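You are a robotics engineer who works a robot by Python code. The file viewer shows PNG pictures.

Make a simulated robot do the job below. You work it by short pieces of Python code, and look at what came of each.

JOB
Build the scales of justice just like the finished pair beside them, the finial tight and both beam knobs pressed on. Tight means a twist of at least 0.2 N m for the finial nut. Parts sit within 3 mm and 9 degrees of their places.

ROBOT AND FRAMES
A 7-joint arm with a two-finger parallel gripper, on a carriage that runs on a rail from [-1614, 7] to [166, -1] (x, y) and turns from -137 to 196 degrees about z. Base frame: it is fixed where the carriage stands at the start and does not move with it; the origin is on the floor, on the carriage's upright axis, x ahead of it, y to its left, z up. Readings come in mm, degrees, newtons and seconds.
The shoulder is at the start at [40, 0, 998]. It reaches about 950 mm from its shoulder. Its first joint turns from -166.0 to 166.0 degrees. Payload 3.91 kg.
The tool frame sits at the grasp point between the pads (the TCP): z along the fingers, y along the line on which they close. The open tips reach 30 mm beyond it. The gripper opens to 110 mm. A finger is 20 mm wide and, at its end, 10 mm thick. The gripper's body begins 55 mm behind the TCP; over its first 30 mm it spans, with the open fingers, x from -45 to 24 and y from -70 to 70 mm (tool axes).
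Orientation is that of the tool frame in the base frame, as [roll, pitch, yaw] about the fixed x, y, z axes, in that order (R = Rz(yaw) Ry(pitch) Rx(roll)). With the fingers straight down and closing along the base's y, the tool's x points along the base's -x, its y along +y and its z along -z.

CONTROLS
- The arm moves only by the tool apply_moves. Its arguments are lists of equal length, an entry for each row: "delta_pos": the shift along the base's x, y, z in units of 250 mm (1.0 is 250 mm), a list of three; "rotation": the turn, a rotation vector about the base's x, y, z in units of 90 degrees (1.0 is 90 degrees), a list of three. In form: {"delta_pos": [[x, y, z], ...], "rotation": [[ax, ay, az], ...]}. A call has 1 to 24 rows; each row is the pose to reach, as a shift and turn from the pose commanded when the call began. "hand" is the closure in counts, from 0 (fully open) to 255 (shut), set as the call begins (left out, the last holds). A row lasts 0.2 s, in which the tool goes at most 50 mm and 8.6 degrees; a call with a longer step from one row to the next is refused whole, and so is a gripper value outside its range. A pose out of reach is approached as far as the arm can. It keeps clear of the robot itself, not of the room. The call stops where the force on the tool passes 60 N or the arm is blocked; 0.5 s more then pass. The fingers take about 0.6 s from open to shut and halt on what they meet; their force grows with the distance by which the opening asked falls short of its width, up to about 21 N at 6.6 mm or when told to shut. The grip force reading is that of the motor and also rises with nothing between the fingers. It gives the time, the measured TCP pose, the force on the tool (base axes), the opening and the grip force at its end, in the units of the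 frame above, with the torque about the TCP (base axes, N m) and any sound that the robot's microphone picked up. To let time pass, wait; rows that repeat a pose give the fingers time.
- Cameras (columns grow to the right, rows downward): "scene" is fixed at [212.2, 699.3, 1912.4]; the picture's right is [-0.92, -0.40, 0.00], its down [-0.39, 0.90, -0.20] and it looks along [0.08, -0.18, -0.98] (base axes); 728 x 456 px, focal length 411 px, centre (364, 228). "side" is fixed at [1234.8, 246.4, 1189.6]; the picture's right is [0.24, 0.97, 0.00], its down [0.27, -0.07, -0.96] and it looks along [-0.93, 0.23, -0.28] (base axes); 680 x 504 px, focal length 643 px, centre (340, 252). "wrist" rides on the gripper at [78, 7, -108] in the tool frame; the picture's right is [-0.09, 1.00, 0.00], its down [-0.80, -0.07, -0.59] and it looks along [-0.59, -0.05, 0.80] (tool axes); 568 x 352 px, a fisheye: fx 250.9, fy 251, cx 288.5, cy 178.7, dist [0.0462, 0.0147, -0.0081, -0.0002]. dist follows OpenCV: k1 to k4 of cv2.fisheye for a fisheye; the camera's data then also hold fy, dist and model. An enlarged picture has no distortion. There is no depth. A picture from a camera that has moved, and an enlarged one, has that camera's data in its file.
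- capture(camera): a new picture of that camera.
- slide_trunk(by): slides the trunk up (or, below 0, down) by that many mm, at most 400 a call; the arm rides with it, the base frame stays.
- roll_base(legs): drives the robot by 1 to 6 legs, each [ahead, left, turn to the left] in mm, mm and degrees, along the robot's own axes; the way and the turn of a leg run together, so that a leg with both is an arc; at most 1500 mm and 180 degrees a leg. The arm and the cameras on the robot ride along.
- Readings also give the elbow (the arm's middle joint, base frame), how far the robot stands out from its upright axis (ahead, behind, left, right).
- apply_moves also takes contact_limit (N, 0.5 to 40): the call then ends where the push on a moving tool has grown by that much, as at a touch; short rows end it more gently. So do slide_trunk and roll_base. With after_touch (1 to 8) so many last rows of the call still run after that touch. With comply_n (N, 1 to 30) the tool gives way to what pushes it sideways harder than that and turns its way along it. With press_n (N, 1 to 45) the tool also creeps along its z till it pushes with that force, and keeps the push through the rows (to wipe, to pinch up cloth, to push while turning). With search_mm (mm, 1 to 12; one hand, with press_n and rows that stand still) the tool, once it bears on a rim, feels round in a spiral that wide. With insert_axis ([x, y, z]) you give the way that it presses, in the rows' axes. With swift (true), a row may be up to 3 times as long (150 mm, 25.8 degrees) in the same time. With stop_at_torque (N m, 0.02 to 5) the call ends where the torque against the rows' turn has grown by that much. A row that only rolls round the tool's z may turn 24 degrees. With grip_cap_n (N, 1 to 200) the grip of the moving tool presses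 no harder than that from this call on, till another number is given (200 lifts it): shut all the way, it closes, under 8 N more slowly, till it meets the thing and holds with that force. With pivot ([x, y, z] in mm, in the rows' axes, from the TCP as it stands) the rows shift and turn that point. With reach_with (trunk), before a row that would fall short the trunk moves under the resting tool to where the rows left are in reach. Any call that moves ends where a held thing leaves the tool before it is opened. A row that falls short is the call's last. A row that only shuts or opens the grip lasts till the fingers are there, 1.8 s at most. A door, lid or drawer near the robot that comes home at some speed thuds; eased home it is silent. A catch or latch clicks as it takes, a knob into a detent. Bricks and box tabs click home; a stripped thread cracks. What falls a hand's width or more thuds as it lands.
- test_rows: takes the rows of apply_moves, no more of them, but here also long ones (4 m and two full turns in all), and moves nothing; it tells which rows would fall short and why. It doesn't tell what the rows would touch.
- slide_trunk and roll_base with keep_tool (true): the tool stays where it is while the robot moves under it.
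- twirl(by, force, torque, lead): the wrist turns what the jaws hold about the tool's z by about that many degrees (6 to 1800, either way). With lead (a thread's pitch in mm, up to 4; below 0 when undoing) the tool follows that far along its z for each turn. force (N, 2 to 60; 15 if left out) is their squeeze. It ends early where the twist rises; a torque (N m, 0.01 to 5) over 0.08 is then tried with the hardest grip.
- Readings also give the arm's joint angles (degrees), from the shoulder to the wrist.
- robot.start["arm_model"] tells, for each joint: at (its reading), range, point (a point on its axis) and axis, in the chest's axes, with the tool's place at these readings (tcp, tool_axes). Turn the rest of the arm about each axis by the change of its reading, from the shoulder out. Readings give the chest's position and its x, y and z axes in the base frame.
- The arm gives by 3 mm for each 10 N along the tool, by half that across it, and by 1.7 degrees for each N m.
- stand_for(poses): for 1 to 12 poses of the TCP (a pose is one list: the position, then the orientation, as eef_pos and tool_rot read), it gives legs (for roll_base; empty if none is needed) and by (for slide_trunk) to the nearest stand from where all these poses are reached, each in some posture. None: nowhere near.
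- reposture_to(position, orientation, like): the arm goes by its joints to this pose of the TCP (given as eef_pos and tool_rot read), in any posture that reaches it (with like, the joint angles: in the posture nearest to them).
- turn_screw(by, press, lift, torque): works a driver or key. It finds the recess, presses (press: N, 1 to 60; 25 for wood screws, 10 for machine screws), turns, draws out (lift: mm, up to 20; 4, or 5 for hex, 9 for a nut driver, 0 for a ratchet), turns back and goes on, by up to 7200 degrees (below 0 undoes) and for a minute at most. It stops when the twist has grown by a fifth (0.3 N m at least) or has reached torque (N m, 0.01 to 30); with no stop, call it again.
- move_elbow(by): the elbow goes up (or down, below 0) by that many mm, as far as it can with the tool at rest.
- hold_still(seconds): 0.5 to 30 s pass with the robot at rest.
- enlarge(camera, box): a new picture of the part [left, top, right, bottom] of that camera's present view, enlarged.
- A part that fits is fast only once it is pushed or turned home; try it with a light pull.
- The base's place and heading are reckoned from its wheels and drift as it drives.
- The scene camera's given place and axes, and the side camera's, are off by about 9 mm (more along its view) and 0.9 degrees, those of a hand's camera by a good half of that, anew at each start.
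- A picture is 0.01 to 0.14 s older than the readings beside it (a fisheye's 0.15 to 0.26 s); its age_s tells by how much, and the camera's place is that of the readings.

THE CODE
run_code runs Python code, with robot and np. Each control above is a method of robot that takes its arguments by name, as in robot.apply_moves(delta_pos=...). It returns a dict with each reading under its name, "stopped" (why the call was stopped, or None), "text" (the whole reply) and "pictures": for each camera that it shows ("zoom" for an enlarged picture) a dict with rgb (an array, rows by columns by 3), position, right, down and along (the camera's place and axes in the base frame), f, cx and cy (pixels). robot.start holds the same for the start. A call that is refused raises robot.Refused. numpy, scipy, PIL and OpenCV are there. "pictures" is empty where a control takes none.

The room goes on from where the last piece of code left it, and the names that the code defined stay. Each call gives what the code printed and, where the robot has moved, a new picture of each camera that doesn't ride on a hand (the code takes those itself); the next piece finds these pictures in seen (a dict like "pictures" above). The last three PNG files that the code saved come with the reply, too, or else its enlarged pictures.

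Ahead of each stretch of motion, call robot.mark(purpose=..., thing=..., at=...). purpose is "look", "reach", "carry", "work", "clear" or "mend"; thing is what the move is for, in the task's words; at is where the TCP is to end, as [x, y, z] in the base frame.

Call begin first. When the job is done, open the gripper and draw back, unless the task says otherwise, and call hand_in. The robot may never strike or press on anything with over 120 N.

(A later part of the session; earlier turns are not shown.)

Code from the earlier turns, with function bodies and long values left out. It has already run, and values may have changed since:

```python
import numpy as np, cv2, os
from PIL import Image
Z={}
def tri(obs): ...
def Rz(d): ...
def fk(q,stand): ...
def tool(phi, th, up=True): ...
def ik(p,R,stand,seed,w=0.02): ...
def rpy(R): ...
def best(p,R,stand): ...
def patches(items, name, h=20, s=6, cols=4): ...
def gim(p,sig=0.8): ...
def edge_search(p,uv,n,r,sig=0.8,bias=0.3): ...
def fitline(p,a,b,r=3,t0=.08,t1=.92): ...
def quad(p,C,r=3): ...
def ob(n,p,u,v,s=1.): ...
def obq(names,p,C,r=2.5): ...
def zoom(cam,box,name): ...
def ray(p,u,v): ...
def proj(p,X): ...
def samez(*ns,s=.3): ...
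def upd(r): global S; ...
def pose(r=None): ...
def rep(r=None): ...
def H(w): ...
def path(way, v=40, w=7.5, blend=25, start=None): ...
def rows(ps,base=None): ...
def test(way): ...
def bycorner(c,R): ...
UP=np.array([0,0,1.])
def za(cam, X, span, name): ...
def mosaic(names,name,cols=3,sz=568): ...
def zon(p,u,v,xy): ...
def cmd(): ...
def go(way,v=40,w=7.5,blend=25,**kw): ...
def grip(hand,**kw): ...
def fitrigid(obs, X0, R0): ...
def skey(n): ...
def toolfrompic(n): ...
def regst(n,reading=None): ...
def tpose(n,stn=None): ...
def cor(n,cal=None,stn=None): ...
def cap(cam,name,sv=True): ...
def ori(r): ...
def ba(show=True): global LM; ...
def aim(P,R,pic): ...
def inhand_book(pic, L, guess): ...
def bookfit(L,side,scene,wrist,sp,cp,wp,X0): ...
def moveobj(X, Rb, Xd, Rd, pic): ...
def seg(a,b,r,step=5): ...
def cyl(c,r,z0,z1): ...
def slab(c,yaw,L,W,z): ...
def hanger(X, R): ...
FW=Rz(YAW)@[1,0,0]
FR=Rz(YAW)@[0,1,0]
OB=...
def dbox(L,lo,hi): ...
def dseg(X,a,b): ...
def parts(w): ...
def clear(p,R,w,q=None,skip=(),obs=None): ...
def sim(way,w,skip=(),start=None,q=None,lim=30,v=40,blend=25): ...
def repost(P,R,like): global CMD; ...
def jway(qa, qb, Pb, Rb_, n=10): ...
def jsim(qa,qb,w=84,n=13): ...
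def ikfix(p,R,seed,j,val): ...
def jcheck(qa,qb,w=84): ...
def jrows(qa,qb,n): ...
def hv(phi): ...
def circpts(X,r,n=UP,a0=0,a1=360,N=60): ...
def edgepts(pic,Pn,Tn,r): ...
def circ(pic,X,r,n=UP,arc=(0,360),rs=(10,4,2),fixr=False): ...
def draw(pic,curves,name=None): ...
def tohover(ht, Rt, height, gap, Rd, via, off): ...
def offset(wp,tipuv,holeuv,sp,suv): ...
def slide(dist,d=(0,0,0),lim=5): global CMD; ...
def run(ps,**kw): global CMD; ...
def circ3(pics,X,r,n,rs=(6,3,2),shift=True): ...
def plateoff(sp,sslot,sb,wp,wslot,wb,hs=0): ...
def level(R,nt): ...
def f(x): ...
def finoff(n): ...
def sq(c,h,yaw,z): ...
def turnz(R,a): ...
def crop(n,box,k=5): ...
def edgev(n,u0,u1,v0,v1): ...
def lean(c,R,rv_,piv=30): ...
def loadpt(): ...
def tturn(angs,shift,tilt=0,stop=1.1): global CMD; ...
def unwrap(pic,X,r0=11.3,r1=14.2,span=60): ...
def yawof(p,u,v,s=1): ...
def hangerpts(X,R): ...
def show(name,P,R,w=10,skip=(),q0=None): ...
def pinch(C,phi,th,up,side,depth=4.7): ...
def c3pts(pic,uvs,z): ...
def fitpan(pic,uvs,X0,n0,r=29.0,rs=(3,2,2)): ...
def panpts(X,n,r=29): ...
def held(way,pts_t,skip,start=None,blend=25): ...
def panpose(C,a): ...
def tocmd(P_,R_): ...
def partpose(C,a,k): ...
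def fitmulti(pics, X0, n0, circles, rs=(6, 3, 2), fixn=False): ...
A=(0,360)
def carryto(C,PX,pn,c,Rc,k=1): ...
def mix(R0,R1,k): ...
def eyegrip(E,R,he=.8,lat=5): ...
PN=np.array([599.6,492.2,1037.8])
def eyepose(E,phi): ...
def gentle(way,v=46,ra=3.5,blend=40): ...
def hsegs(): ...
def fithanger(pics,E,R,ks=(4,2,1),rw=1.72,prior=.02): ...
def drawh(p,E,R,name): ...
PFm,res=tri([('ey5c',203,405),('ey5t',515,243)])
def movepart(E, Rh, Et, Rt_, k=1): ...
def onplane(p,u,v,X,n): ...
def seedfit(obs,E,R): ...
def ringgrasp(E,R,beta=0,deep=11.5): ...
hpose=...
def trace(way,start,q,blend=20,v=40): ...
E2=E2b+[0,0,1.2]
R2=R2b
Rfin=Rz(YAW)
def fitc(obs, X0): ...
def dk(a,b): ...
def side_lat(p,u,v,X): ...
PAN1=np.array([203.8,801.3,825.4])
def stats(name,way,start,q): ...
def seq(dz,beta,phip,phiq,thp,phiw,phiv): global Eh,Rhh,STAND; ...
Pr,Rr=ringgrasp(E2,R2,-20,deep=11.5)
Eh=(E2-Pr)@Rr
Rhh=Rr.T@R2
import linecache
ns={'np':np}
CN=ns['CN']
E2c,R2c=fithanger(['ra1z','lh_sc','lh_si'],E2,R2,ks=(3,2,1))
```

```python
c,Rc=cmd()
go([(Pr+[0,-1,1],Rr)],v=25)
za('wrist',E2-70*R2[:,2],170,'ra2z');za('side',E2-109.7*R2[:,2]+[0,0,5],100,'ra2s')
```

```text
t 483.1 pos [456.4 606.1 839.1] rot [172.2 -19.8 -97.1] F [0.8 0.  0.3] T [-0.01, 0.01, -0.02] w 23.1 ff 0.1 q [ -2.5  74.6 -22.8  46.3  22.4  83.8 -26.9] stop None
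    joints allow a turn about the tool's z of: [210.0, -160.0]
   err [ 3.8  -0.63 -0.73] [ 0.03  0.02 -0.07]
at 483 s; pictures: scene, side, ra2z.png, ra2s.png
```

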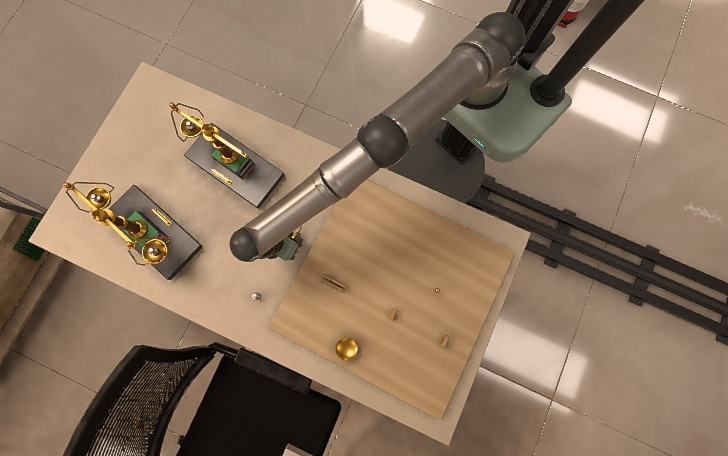

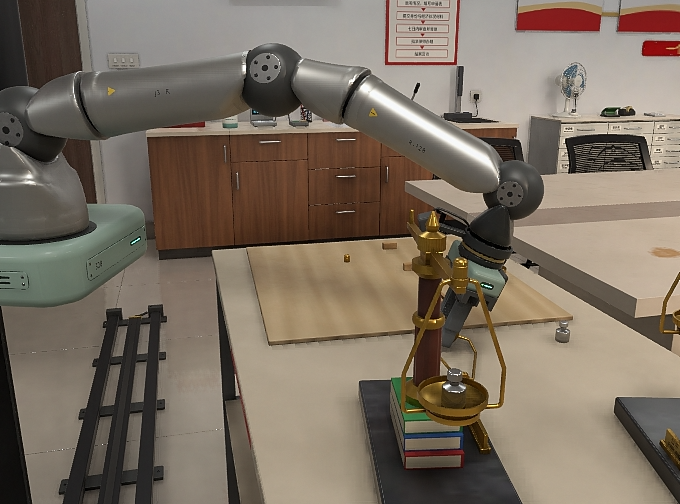

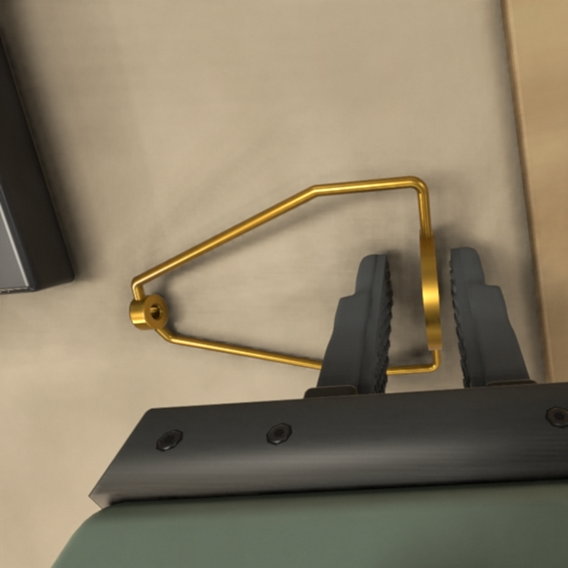

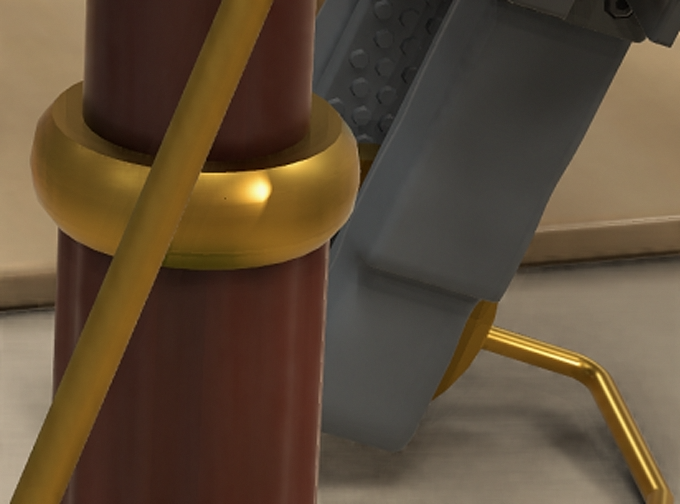

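```python
c,Rc=cmd()
run([(c+[-1.5,0,0],Rc)]*2,hand=255)
za('wrist',E2-70*R2[:,2],170,'ra3z');za('side',(505,594,815),220,'ra3s')
t_,Rt_=tpose('ra3z');print(t_)
E2d,R2d=fithanger(['ra3z','ra3s'],E2c+[3,-1,1],R2c,ks=(3,2,1))
print('in hand',(E2d-t_)@Rt_,Eh);print(Rt_.T@R2d,Rhh)
drawh('ra3z',E2d,R2d,'d1');drawh('ra3s',E2d,R2d,'d2')
```

```text
t 483.6 pos [454.7 605.  839. ] rot [172.2 -19.8 -97.1] F [-0.5 -0.2  0.6] T [-0.01, 0.04, -0.01] w 4.6 ff 21.7 q [ -2.6  74.4 -22.8  46.7  22.4  83.6 -26.9] stop None
    joints allow a turn about the tool's z of: [210.0, -160.0]
   err [ 3.6  -1.73 -0.83] [ 0.03  0.02 -0.07]
[454.85 604.69 840.18]
hanger fit n 110 med 0.21 eye [561.03 581.35 808.58] axis tilt [56.17 -9.38] yaw -116.49
in hand [  -1.23 -111.74   18.19] [  -0.  -109.7   18.5]
[[-0.01 -1.    0.  ]
 [-0.02 -0.   -1.  ]
 [ 1.   -0.01 -0.02]] [[ 0.01 -1.   -0.  ]
 [ 0.   -0.   -1.  ]
 [ 1.    0.01 -0.  ]]
at 484 s; pictures: scene, side, ra3s.png, d1.png, d2.png
```

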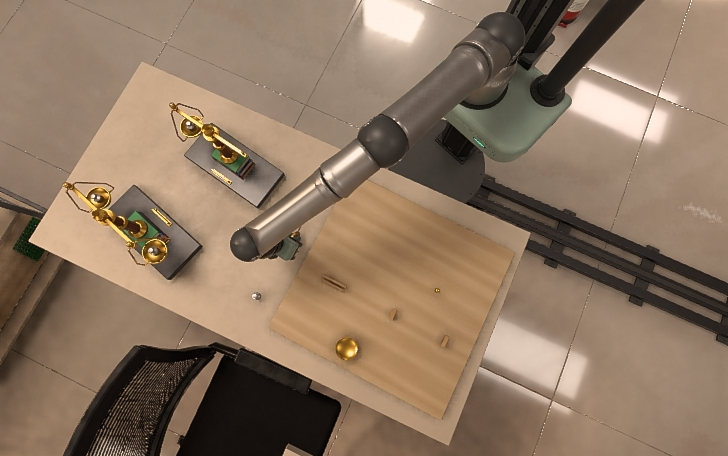

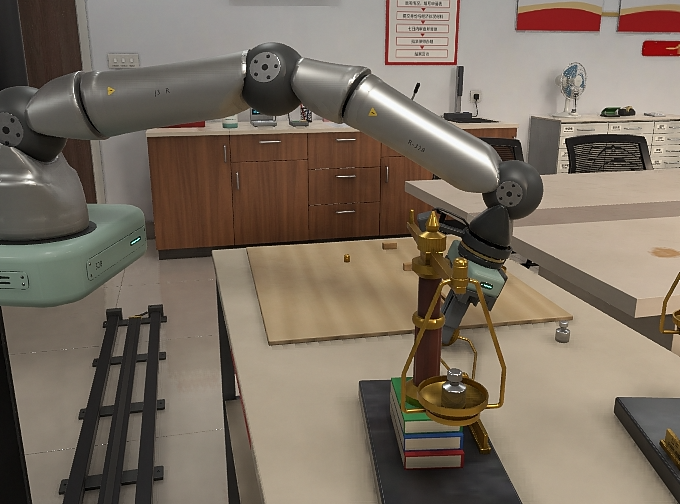

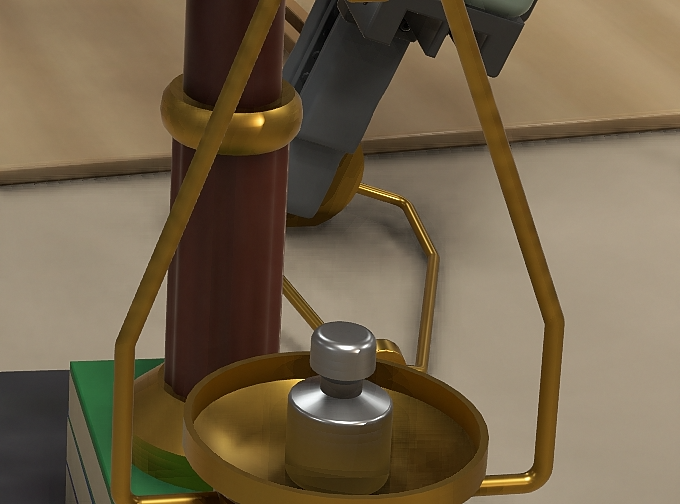

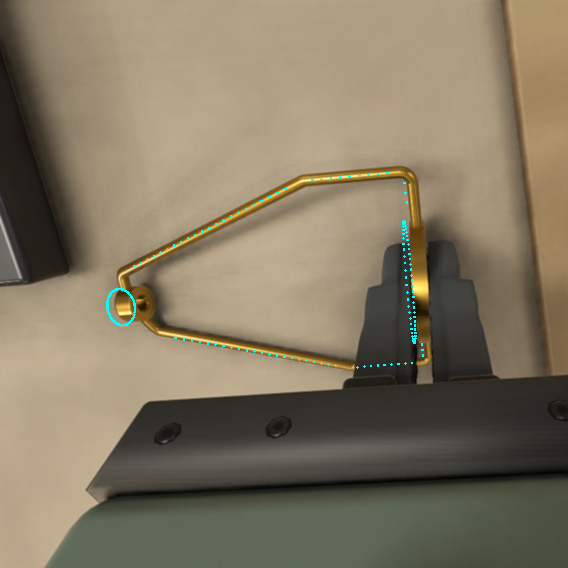

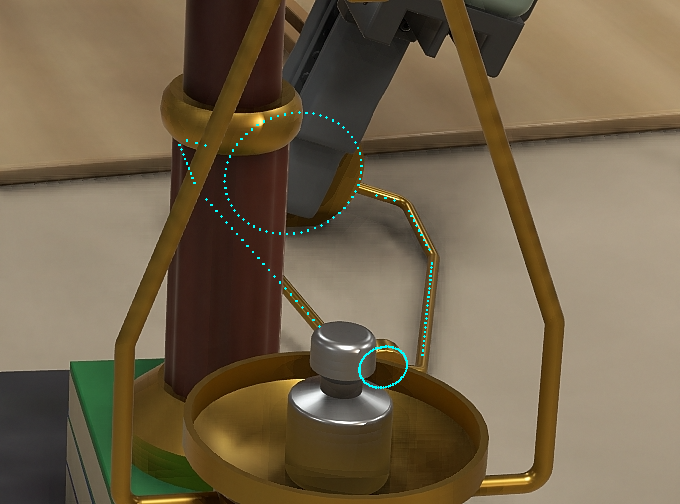

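```python
za('side',PN-[0,0,6],50,'pn_s');za('scene',PN-[0,0,6],60,'pn_c')
draw('pn_s',[circpts(PN-[0,0,1],2.5,UP)[0],circpts(PN-[0,0,14.5],2.5,UP)[0]],'d1');draw('pn_c',[circpts(PN-[0,0,1],2.5,UP)[0],circpts(PN-[0,0,14.5],2.5,UP)[0]],'d2')
Eh=np.array([-1.0,-109.7,17.5]);c,Rc=cmd()
Pf,Rf=hpose(PN+[0,0,7],Rfin)
w1=[(c+[0,0,35],Rc),(c+[0,-20,80],mix(Rc,Rf,.3)),([475,535,935],mix(Rc,Rf,.75)),hpose(PN-62*FW+8*FR+[0,0,11],Rfin),hpose(PN-28*FW+[0,0,9],Rfin),(Pf,Rf)]
sim(w1,5,skip=('h2',))
hp=hangerpts(np.zeros(3),np.eye(3));hp[:,2]-=112.2;hp[:,:3]=Eh+hp[:,:3]@Rhh.T
held(w1,hp,('h2',));print(Pf,Rf)
print(min((p+hp[:,:3]@R.T)[:,2].min() for p,R in path(w1,start=cmd())[1:]))
```

```text
18 rows; ik err 0.0 margin 17 jump 7 q [-44.82 100.64 -76.36  94.75 -10.53  29.91  25.6 ] {}
held part {'beam': (4.8, 17)}
[582.2  494.29 935.1 ] [[-0.18  0.    0.98]
 [-0.98 -0.   -0.18]
 [-0.   -1.   -0.  ]]
839.1096295391833
at 484 s; pictures: pn_c.png, d1.png, d2.png
```

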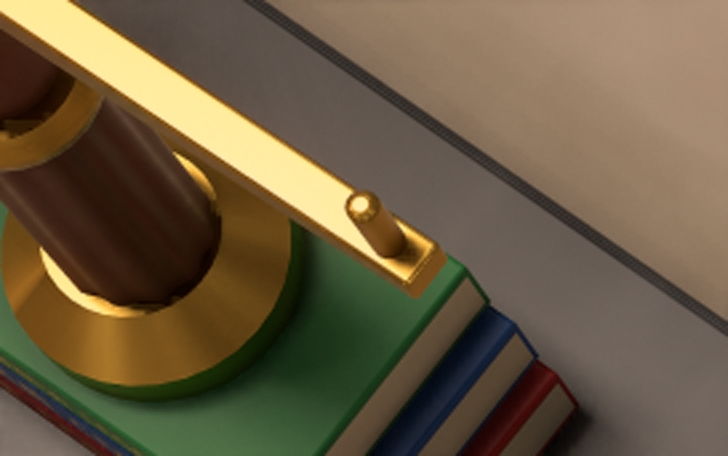

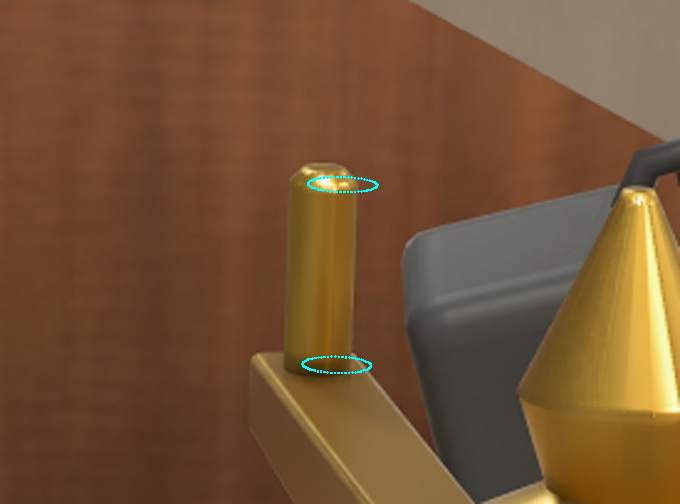

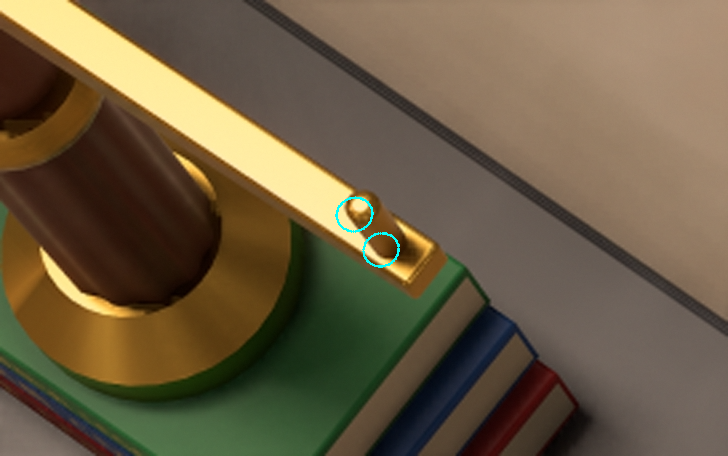

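```python
PNm,e=tri([('pn_s',322.5,167),('pn_c',362,206)]);print(PNm,e,(PNm-PN)@FR)
c,Rc=cmd()
Pf,Rf=hpose(PNm+[0,0,7.5],Rfin)
w1=[(c+[0,0,35],Rc),(c+[0,-20,80],mix(Rc,Rf,.3)),([475,535,935],mix(Rc,Rf,.75)),hpose(PNm-62*FW+8*FR+[0,0,12],Rfin),hpose(PNm-28*FW+[0,0,10],Rfin),(Pf,Rf)]
robot.mark(purpose='carry',thing='hanger',at=hpose(PNm+[0,0,-14.5],Rfin)[0].tolist())
go(w1)
cap('wrist','rb1');za('side',PNm+[0,0,-50],200,'rb1s');za('scene',PNm+[0,0,-50],200,'rb1c')
```

```text
[ 598.72  490.92 1037.99] [np.float64(0.006818771552519492), np.float64(0.006818771552530933)] -1.4173999313098584
t 487.7 pos [579.8 492.7 936.6] rot [-90.    0.  -99.9] F [ 0.2 -0.2 -0.6] T [-0.01, 0.03, 0.01] w 5.1 ff 21.5 q [-45.2 100.7 -76.7  95.4 -10.   29.4  25.1] stop None
    joints allow a turn about the tool's z of: [180.0, -240.0]
   err [-1.52 -0.31  0.81] [ 0.   -0.    0.21]
at 488 s; pictures: scene, side, rb1.png, rb1s.png, rb1c.png
```

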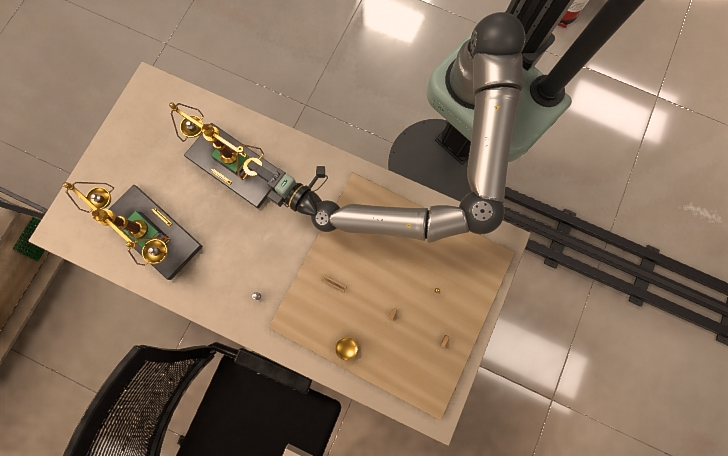

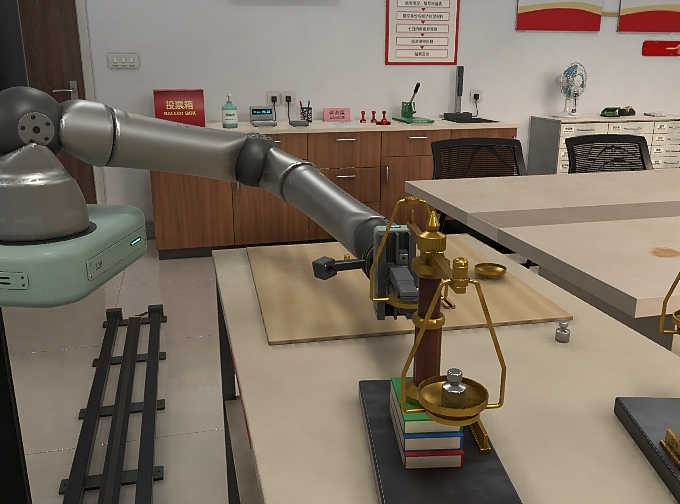

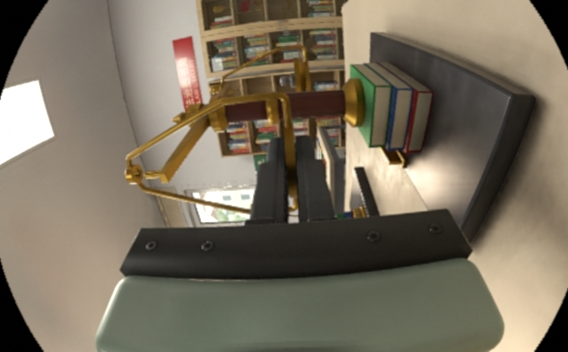

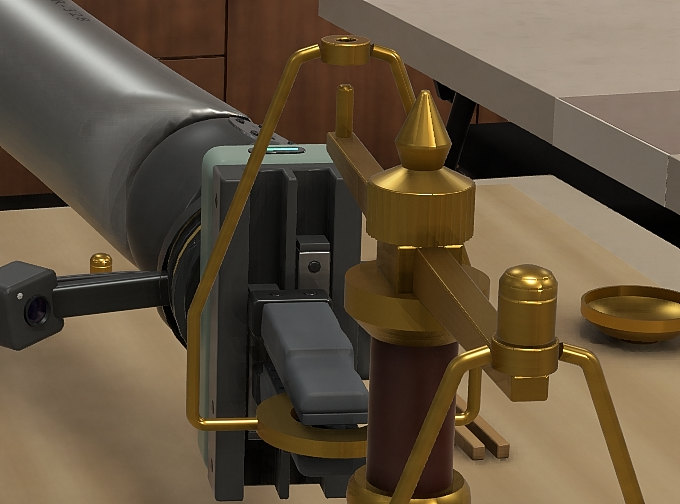

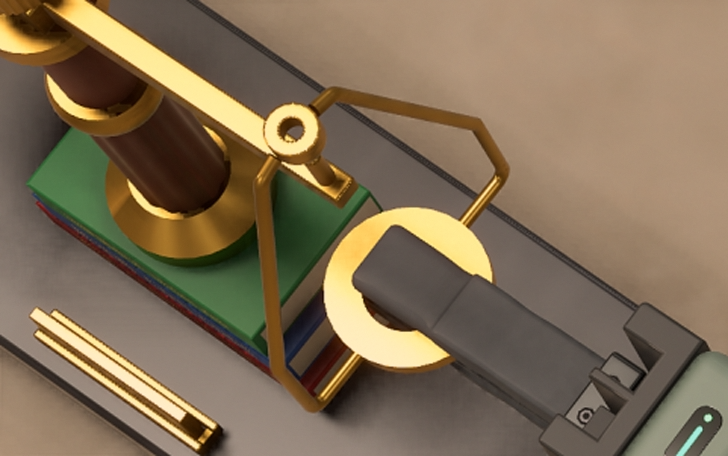

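```python
za('side',PNm+[0,0,2],50,'rb2s');za('scene',PNm+[0,0,4],50,'rb2c');za('wrist',PNm+[0,0,2],55,'rb2w')
```

```text
at 488 s; pictures: rb2s.png, rb2c.png, rb2w.png
```

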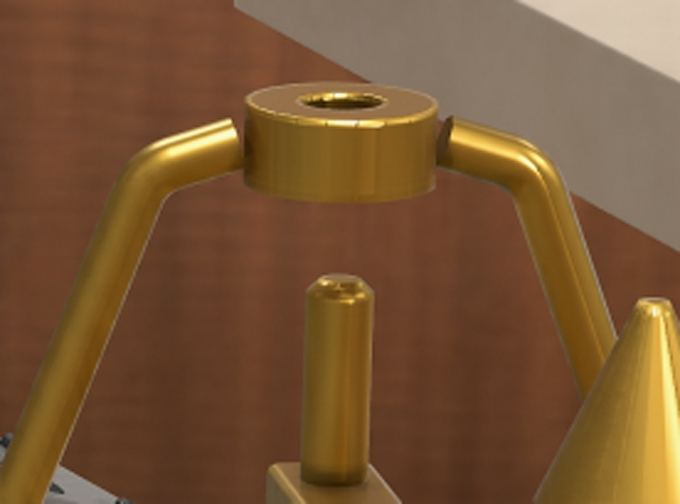

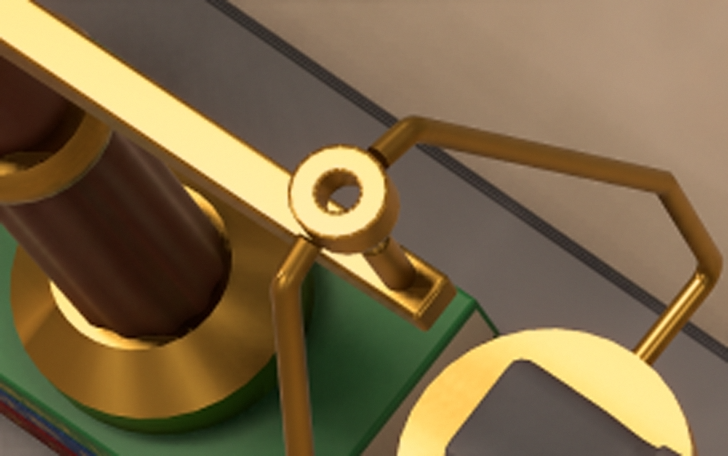

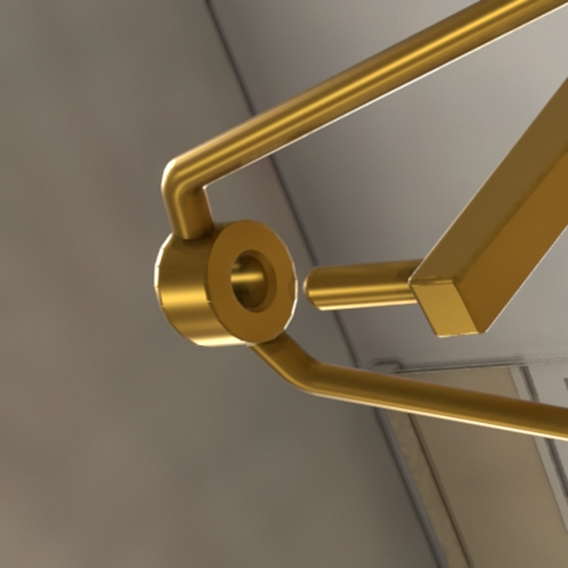

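```python
a,e=tri([('rb2s',342,101),('rb2c',338,191.5)]);print('eye top',a,e,'off',a-PNm)
b,e=tri([('rb2s',340,181),('rb2w',252,281)]);b2,e2=tri([('rb2s',341,280),('rb2w',311,288.5)]);print(b,e,b2,e2,'off',b-b2)
Eq,Rq_=fithanger(['rb1s','rb1c'],a-[0,0,6],Rfin,ks=(3,2,1))
```

```text
eye top [ 600.26  489.98 1051.54] [np.float64(0.10465036521629809), np.float64(0.1046503652164027)] off [ 1.54 -0.94 13.55]
[ 599.02  490.16 1045.89] [np.float64(0.6615973245933904), np.float64(0.6615973245933288)] [ 597.53  491.   1038.28] [np.float64(0.7786691505701661), np.float64(0.7786691505701676)] off [ 1.49 -0.84  7.61]
hanger fit n 122 med 0.13 eye [ 600.61  489.93 1046.44] axis tilt [ 0.38 -0.09] yaw -10.84
at 488 s; pictures: none, as the robot has not moved
```

```python
c,Rc=cmd()
go([(c+[-1.3,.9,-5.0],Rc)],v=5)
za('side',PNm+[0,0,2],50,'rb3s');za('scene',PNm+[0,0,4],50,'rb3c');za('wrist',PNm+[0,0,2],55,'rb3w')
```

```text
t 488.8 pos [581.1 493.2 929.7] rot [-90.    0.  -99.9] F [-0.3 -0.9 -1.5] T [0.0, 0.02, -0.01] w 5.1 ff 20.8 q [-45.1 101.2 -76.4  95.   -9.8  29.6  25.4] stop None
    joints allow a turn about the tool's z of: [180.0, -240.0]
   err [ 1.08 -0.71 -1.09] [0.   0.   0.21]
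at 489 s; pictures: scene, side, rb3s.png, rb3c.png, rb3w.png
```

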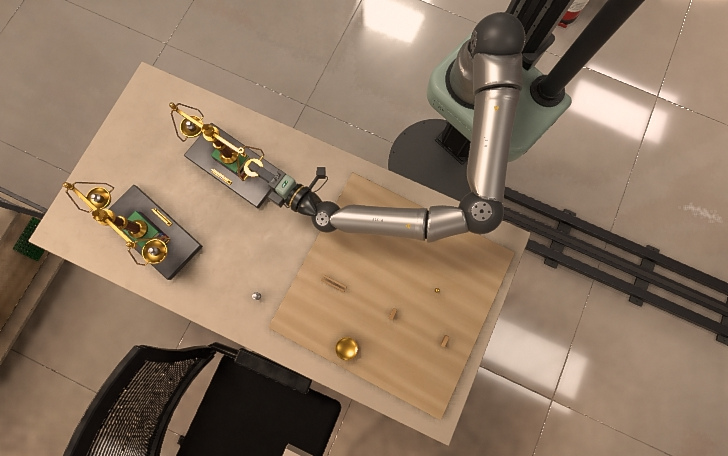

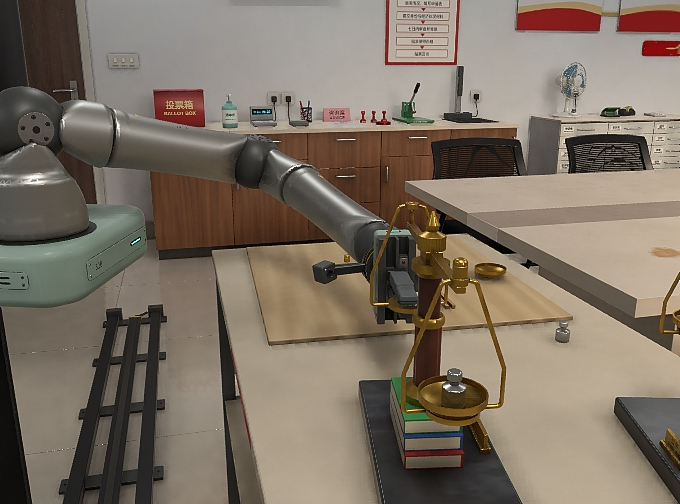

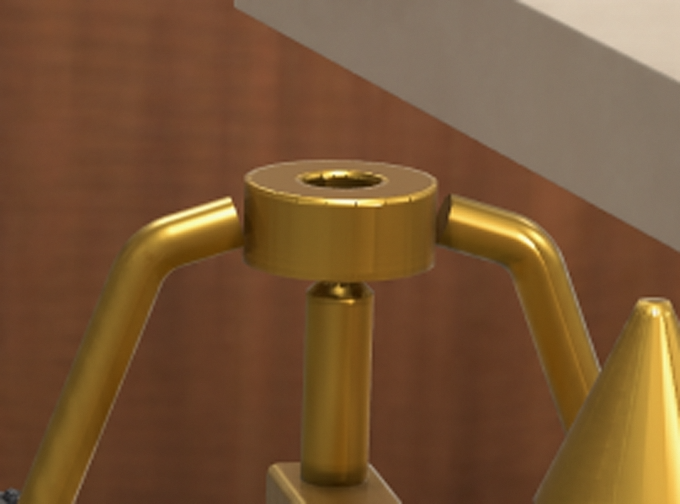

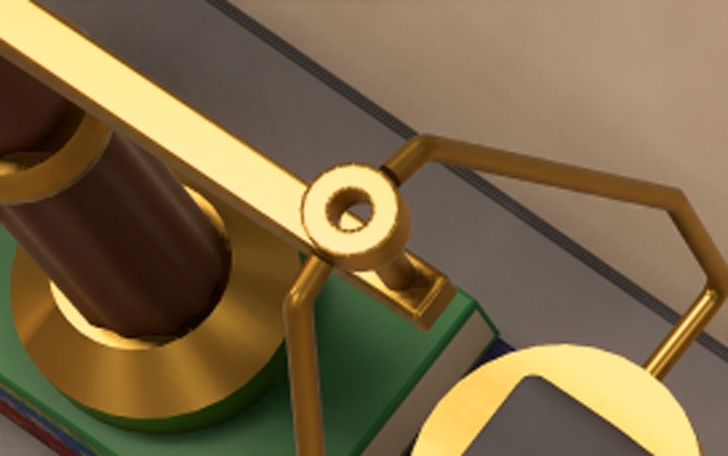

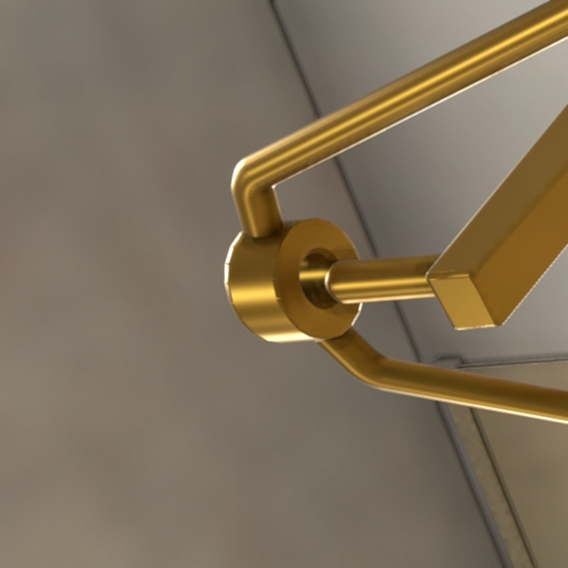

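```python
a,e=tri([('rb3s',341,179),('rb3c',349.5,210)]);print('eye top',a,e,'off',a-PNm)
b,e=tri([('rb3s',339,259),('rb3w',320,278)]);b2,e2=tri([('rb3s',341,280),('rb3w',332,283)]);print(b,e,b2,e2,'off',b-b2)
```

```text
eye top [ 600.1   490.26 1045.73] [np.float64(0.011866224456675524), np.float64(0.011866224456678991)] off [ 1.38 -0.66  7.74]
[ 599.86  490.46 1039.66] [np.float64(0.08536871293885578), np.float64(0.08536871293900297)] [ 599.16  490.92 1037.95] [np.float64(0.057971028852458285), np.float64(0.057971028852520264)] off [ 0.69 -0.45  1.72]
at 489 s; pictures: none, as the robot has not moved
```

```python
c,Rc=cmd();d=np.array([-1.4,.6,0])
run([(c+d+[0,0,z_],Rc) for z_ in(-.3,-1.5,-3,-5,-7.5,-10,-12.5,-14.3,-15.5,-16.2)],contact_limit=2.5)
za('side',PNm+[0,0,-8],50,'rb4s');za('scene',PNm+[0,0,-8],50,'rb4c');za('wrist',PNm+[0,0,-8],55,'rb4w')
```

```text
t 490.9 pos [579.8 492.4 914.2] rot [-90.    0.  -99.9] F [ 0.2 -0.2 -1.1] T [-0.05, 0.0, 0.01] w 5.1 ff 21.3 q [-45.1 102.6 -75.7  94.   -9.3  30.3  26.5] stop None
    joints allow a turn about the tool's z of: [170.0, -240.0]
   err [ 1.18 -2.11 -0.39] [0.   0.   0.21]
at 491 s; pictures: scene, side, rb4s.png, rb4c.png, rb4w.png
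```

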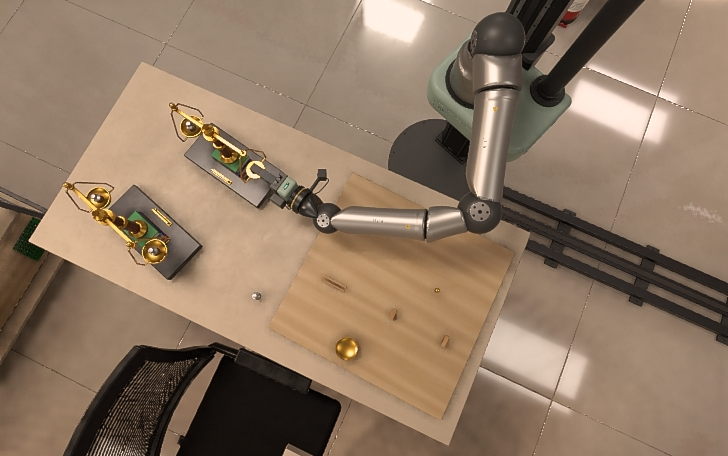

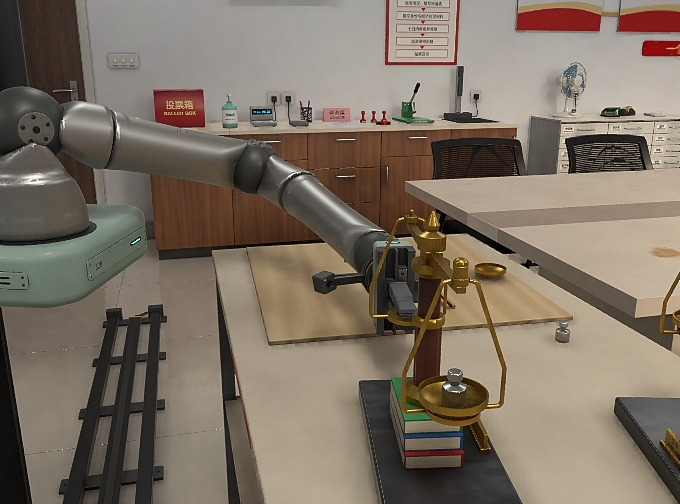

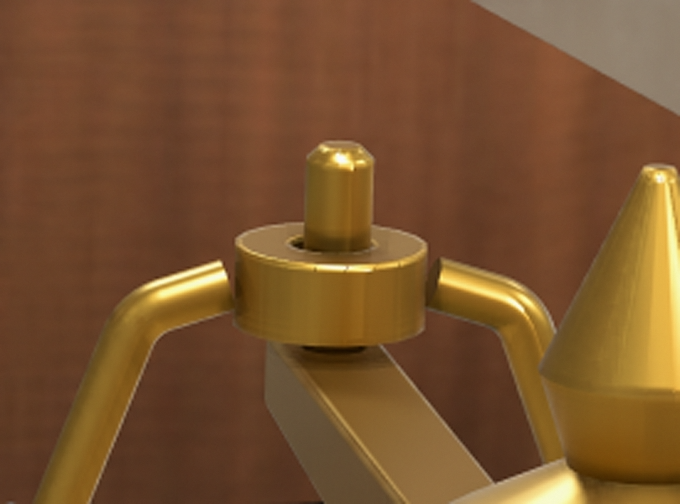

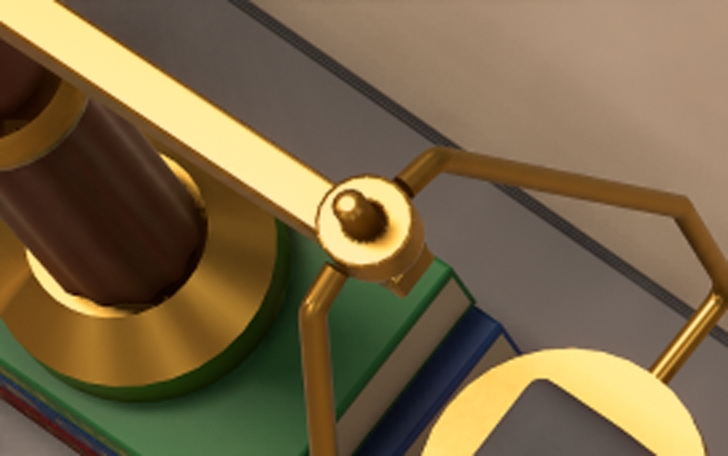

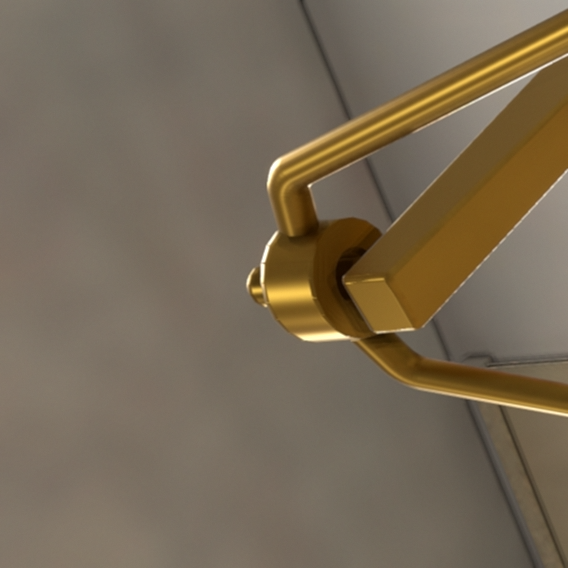

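```python
c,Rc=cmd()
run([(c+[0,.7,-1.4],Rc)])
robot.mark(purpose='clear',thing='hanger',at=(c-Rc[:,2]*48).tolist())
grip(H(16))
za('side',PNm+[0,0,-50],200,'rb5s');za('scene',PNm+[0,0,-50],200,'rb5c');za('wrist',PNm+[0,0,-120],100,'rb5w')
Eq,Rq_=fithanger(['rb5s','rb5c'],PNm-[0,0,14.5],Rfin,ks=(3,2,1))
za('scene',PAN1,110,'p1c');za('side',PAN1,110,'p1s')
X1,n1,e=fitmulti(None,PAN1,UP,[(29,0,[('p1c',A),('p1s',A)])]);print(X1,n1,e)
draw('p1c',[circpts(X1,29,n1)[0]],'d1');draw('p1s',[circpts(X1,29,n1)[0]],'d2');Image.fromarray(Z['rb5w']['rgb']).save('d3.png')
```

```text
t 491.3 pos [578.6 493.  914.2] rot [ -90.1    0.  -100. ] F [ 0.2  0.  -2.7] T [0.0, 0.13, -0.01] w 5.1 ff 21.1 q [-45.1 102.5 -75.5  93.9  -9.3  30.4  26.4] stop None
    joints allow a turn about the tool's z of: [170.0, -240.0]
   err [-0.02 -2.21  1.01] [0.02 0.1  0.11]
t 491.9 pos [578.5 493.  914.2] rot [ -90.1    0.  -100. ] F [-0.6 -0.5 -0.3] T [0.0, 0.01, 0.02] w 15.8 ff 0.1 q [-45.1 102.5 -75.5  93.9  -9.3  30.4  26.4] stop None
    mean force: [0.52, 0.24, -0.4] | joints allow a turn about the tool's z of: [170.0, -240.0]
   err [-0.12 -2.21  1.01] [0.02 0.1  0.11]
hanger fit n 120 med 0.09 eye [ 598.32  490.13 1022.74] axis tilt [-0.91  0.06] yaw -12.03
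[203.72 801.55 824.61] [-0.  0.  1.] 0.23927635292061694
at 492 s; pictures: scene, side, d1.png, d2.png, d3.png
```

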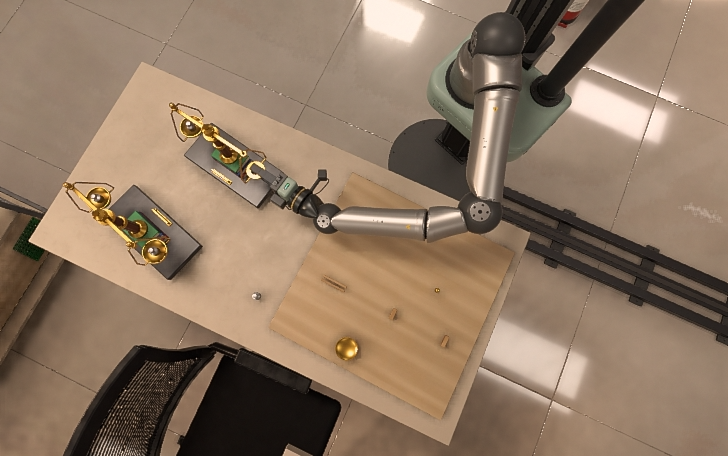

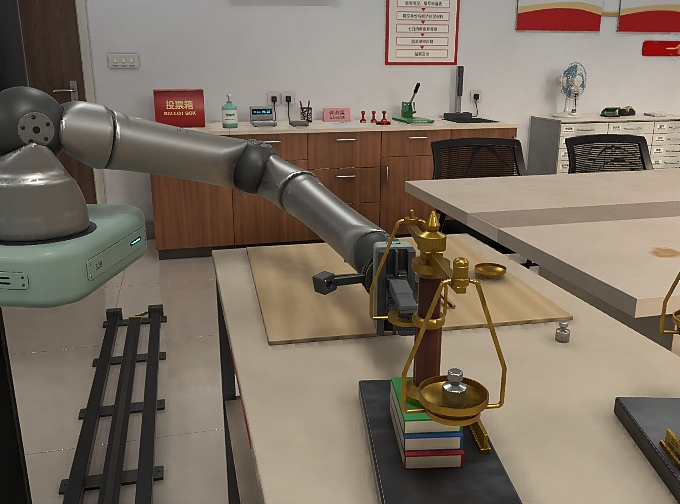

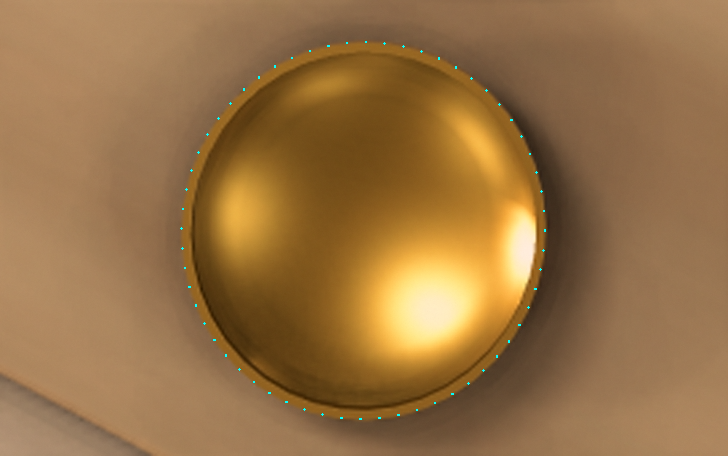

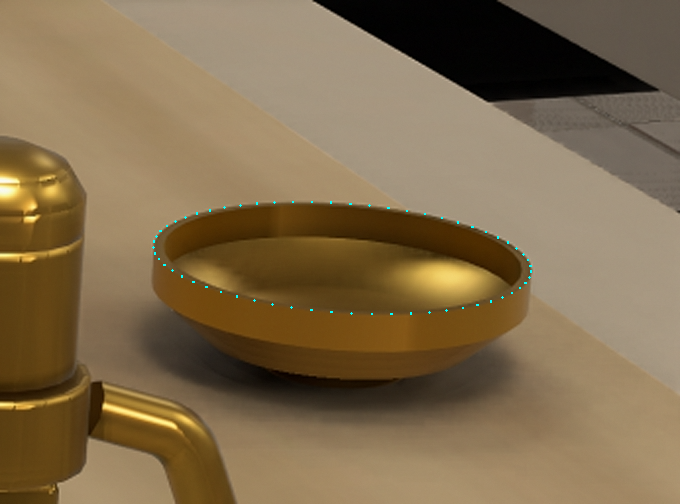

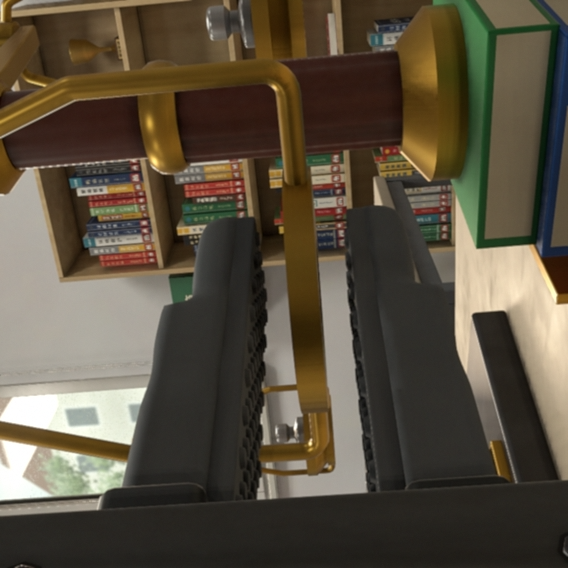

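```python
OB['h2']=hangerpts(np.r_[Eq[:2],1023.0-112.2],Rfin)
PAN1=np.array([203.72,801.5,825.1])
c,Rc=cmd()
Pp,Rp=pinch(PAN1,45,46,False,-1,3.8)
w2=[(c-Rc[:,2]*62,Rc),(c-Rc[:,2]*110+[0,30,12],mix(Rc,Rp,.12)),(Pp+[45,-45,80],mix(Rc,Rp,.92)),(Pp+[0,0,40],Rp),(Pp+[0,0,16],Rp)]
sim(w2,16,blend=18)
robot.mark(purpose='reach',thing='pan',at=Pp.tolist())
go(w2,blend=18)
za('wrist',PAN1,110,'pa1w');za('side',PAN1+[0,0,8],130,'pa1s');za('scene',PAN1,130,'pa1c')
X1,n1,e=fitpan('pa1w',[],PAN1,UP) if False else fitmulti(None,PAN1,UP,[(29,0,[('pa1w',A)])],fixn=True);print(X1,n1,e)
draw('pa1w',[circpts(PAN1,29,UP)[0]],'d1')
```

```text
17 rows; ik err 0.0 margin 16 jump 5 q [-55.04  76.91 -54.59  73.07  27.2   21.07  47.69] {'pan1': (12.8, 'tip-', 16), 'h2': (5.4, 'tip-', 0)}
t 495.8 pos [212.6 766.  866.3] rot [-179.9   46.  -134.9] F [ 1.1  0.2 -1.3] T [-0.03, 0.0, -0.01] w 15.8 ff 0.0 q [-55.2  75.6 -54.   74.1  25.4  20.8  48.3] stop None
    joints allow a turn about the tool's z of: [150.0, -280.0]
   err [-0.85 -5.07  0.97] [-0.05 -0.05  0.03]
[205.49 803.78 824.19] [0. 0. 1.] 0.368390392940887
at 496 s; pictures: scene, side, pa1s.png, pa1c.png, d1.png
```

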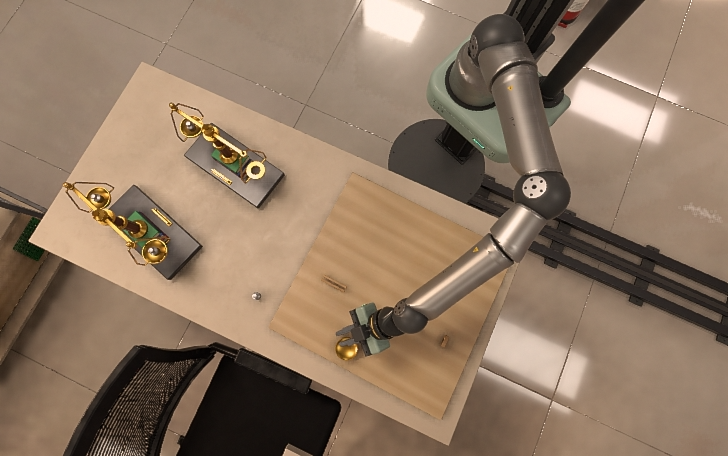

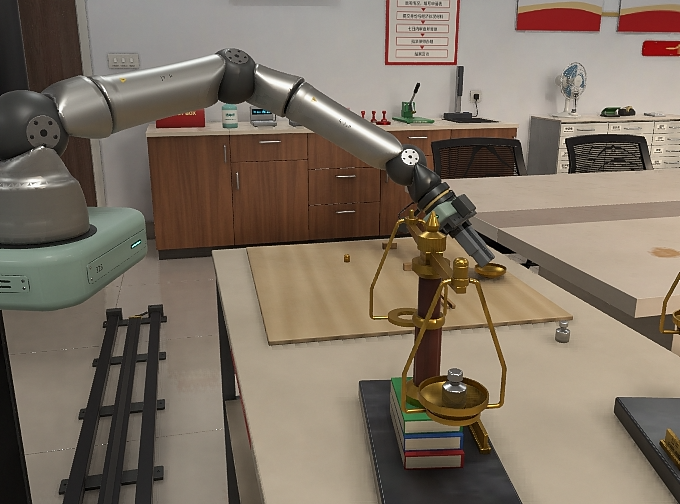

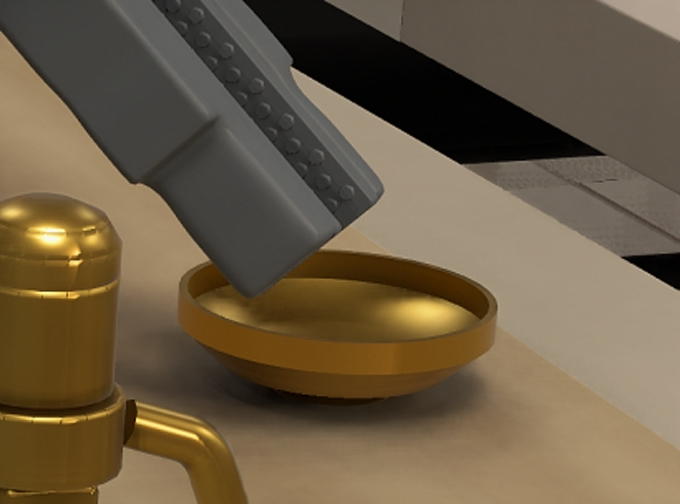

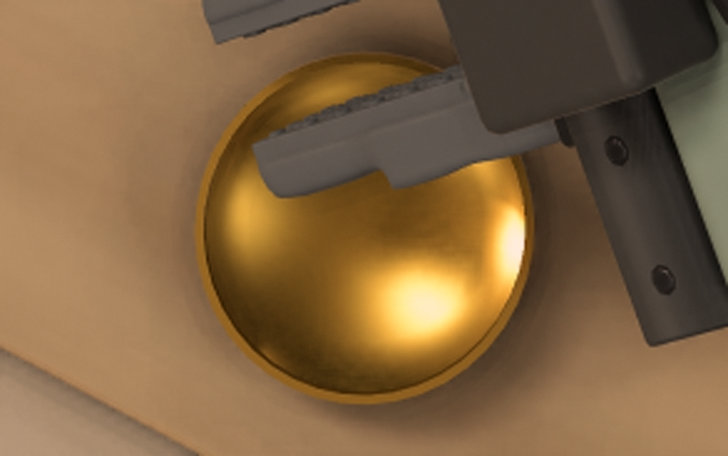

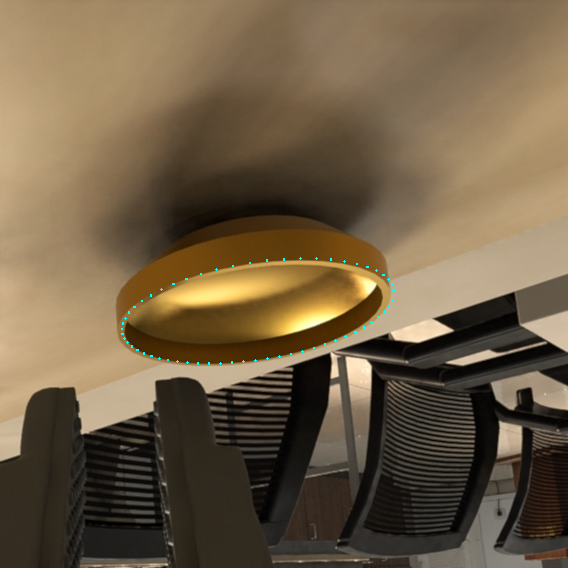

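```python
t_,Rt_=tpose('pa1w');print(t_,pose()[0],cmd()[0])
tips=np.array([t_+Rt_@[sx*10,sy,30] for sx in(-1,1) for sy in(-17.9,-7.9,7.9,17.9)]);print(tips)
print(proj('pa1s',tips).round());print(proj('pa1c',tips).round());print(proj('pa1w',tips).round())
draw('pa1s',[tips,circpts(PAN1,29,UP)[0]],'d1');draw('pa1c',[tips,circpts(PAN1,29,UP)[0]],'d2');draw('pa1w',[tips,circpts(X1,29,UP)[0]],'d3')
```

```text
[213.84 767.09 865.74] [212.6 766.  866.3] [213.45 771.07 865.33]
[[246.66 774.63 852.09]
 [239.58 781.69 852.07]
 [228.4  792.85 852.06]
 [221.32 799.91 852.05]
 [236.85 764.77 837.71]
 [229.77 771.83 837.7 ]
 [218.59 782.99 837.68]
 [211.51 790.06 837.67]]
[[322. 231.]
 [340. 217.]
 [367. 195.]
 [384. 181.]
 [241. 296.]
 [259. 282.]
 [287. 259.]
 [305. 245.]]
[[194. -17.]
 [215.  40.]
 [247. 131.]
 [267. 189.]
 [276. -51.]
 [296.   5.]
 [328.  95.]
 [348. 152.]]
[[ 45. 467.]
 [ 88. 463.]
 [155. 458.]
 [198. 455.]
 [ 32. 391.]
 [ 78. 387.]
 [150. 381.]
 [197. 377.]]
at 496 s; pictures: d1.png, d2.png, d3.png
```

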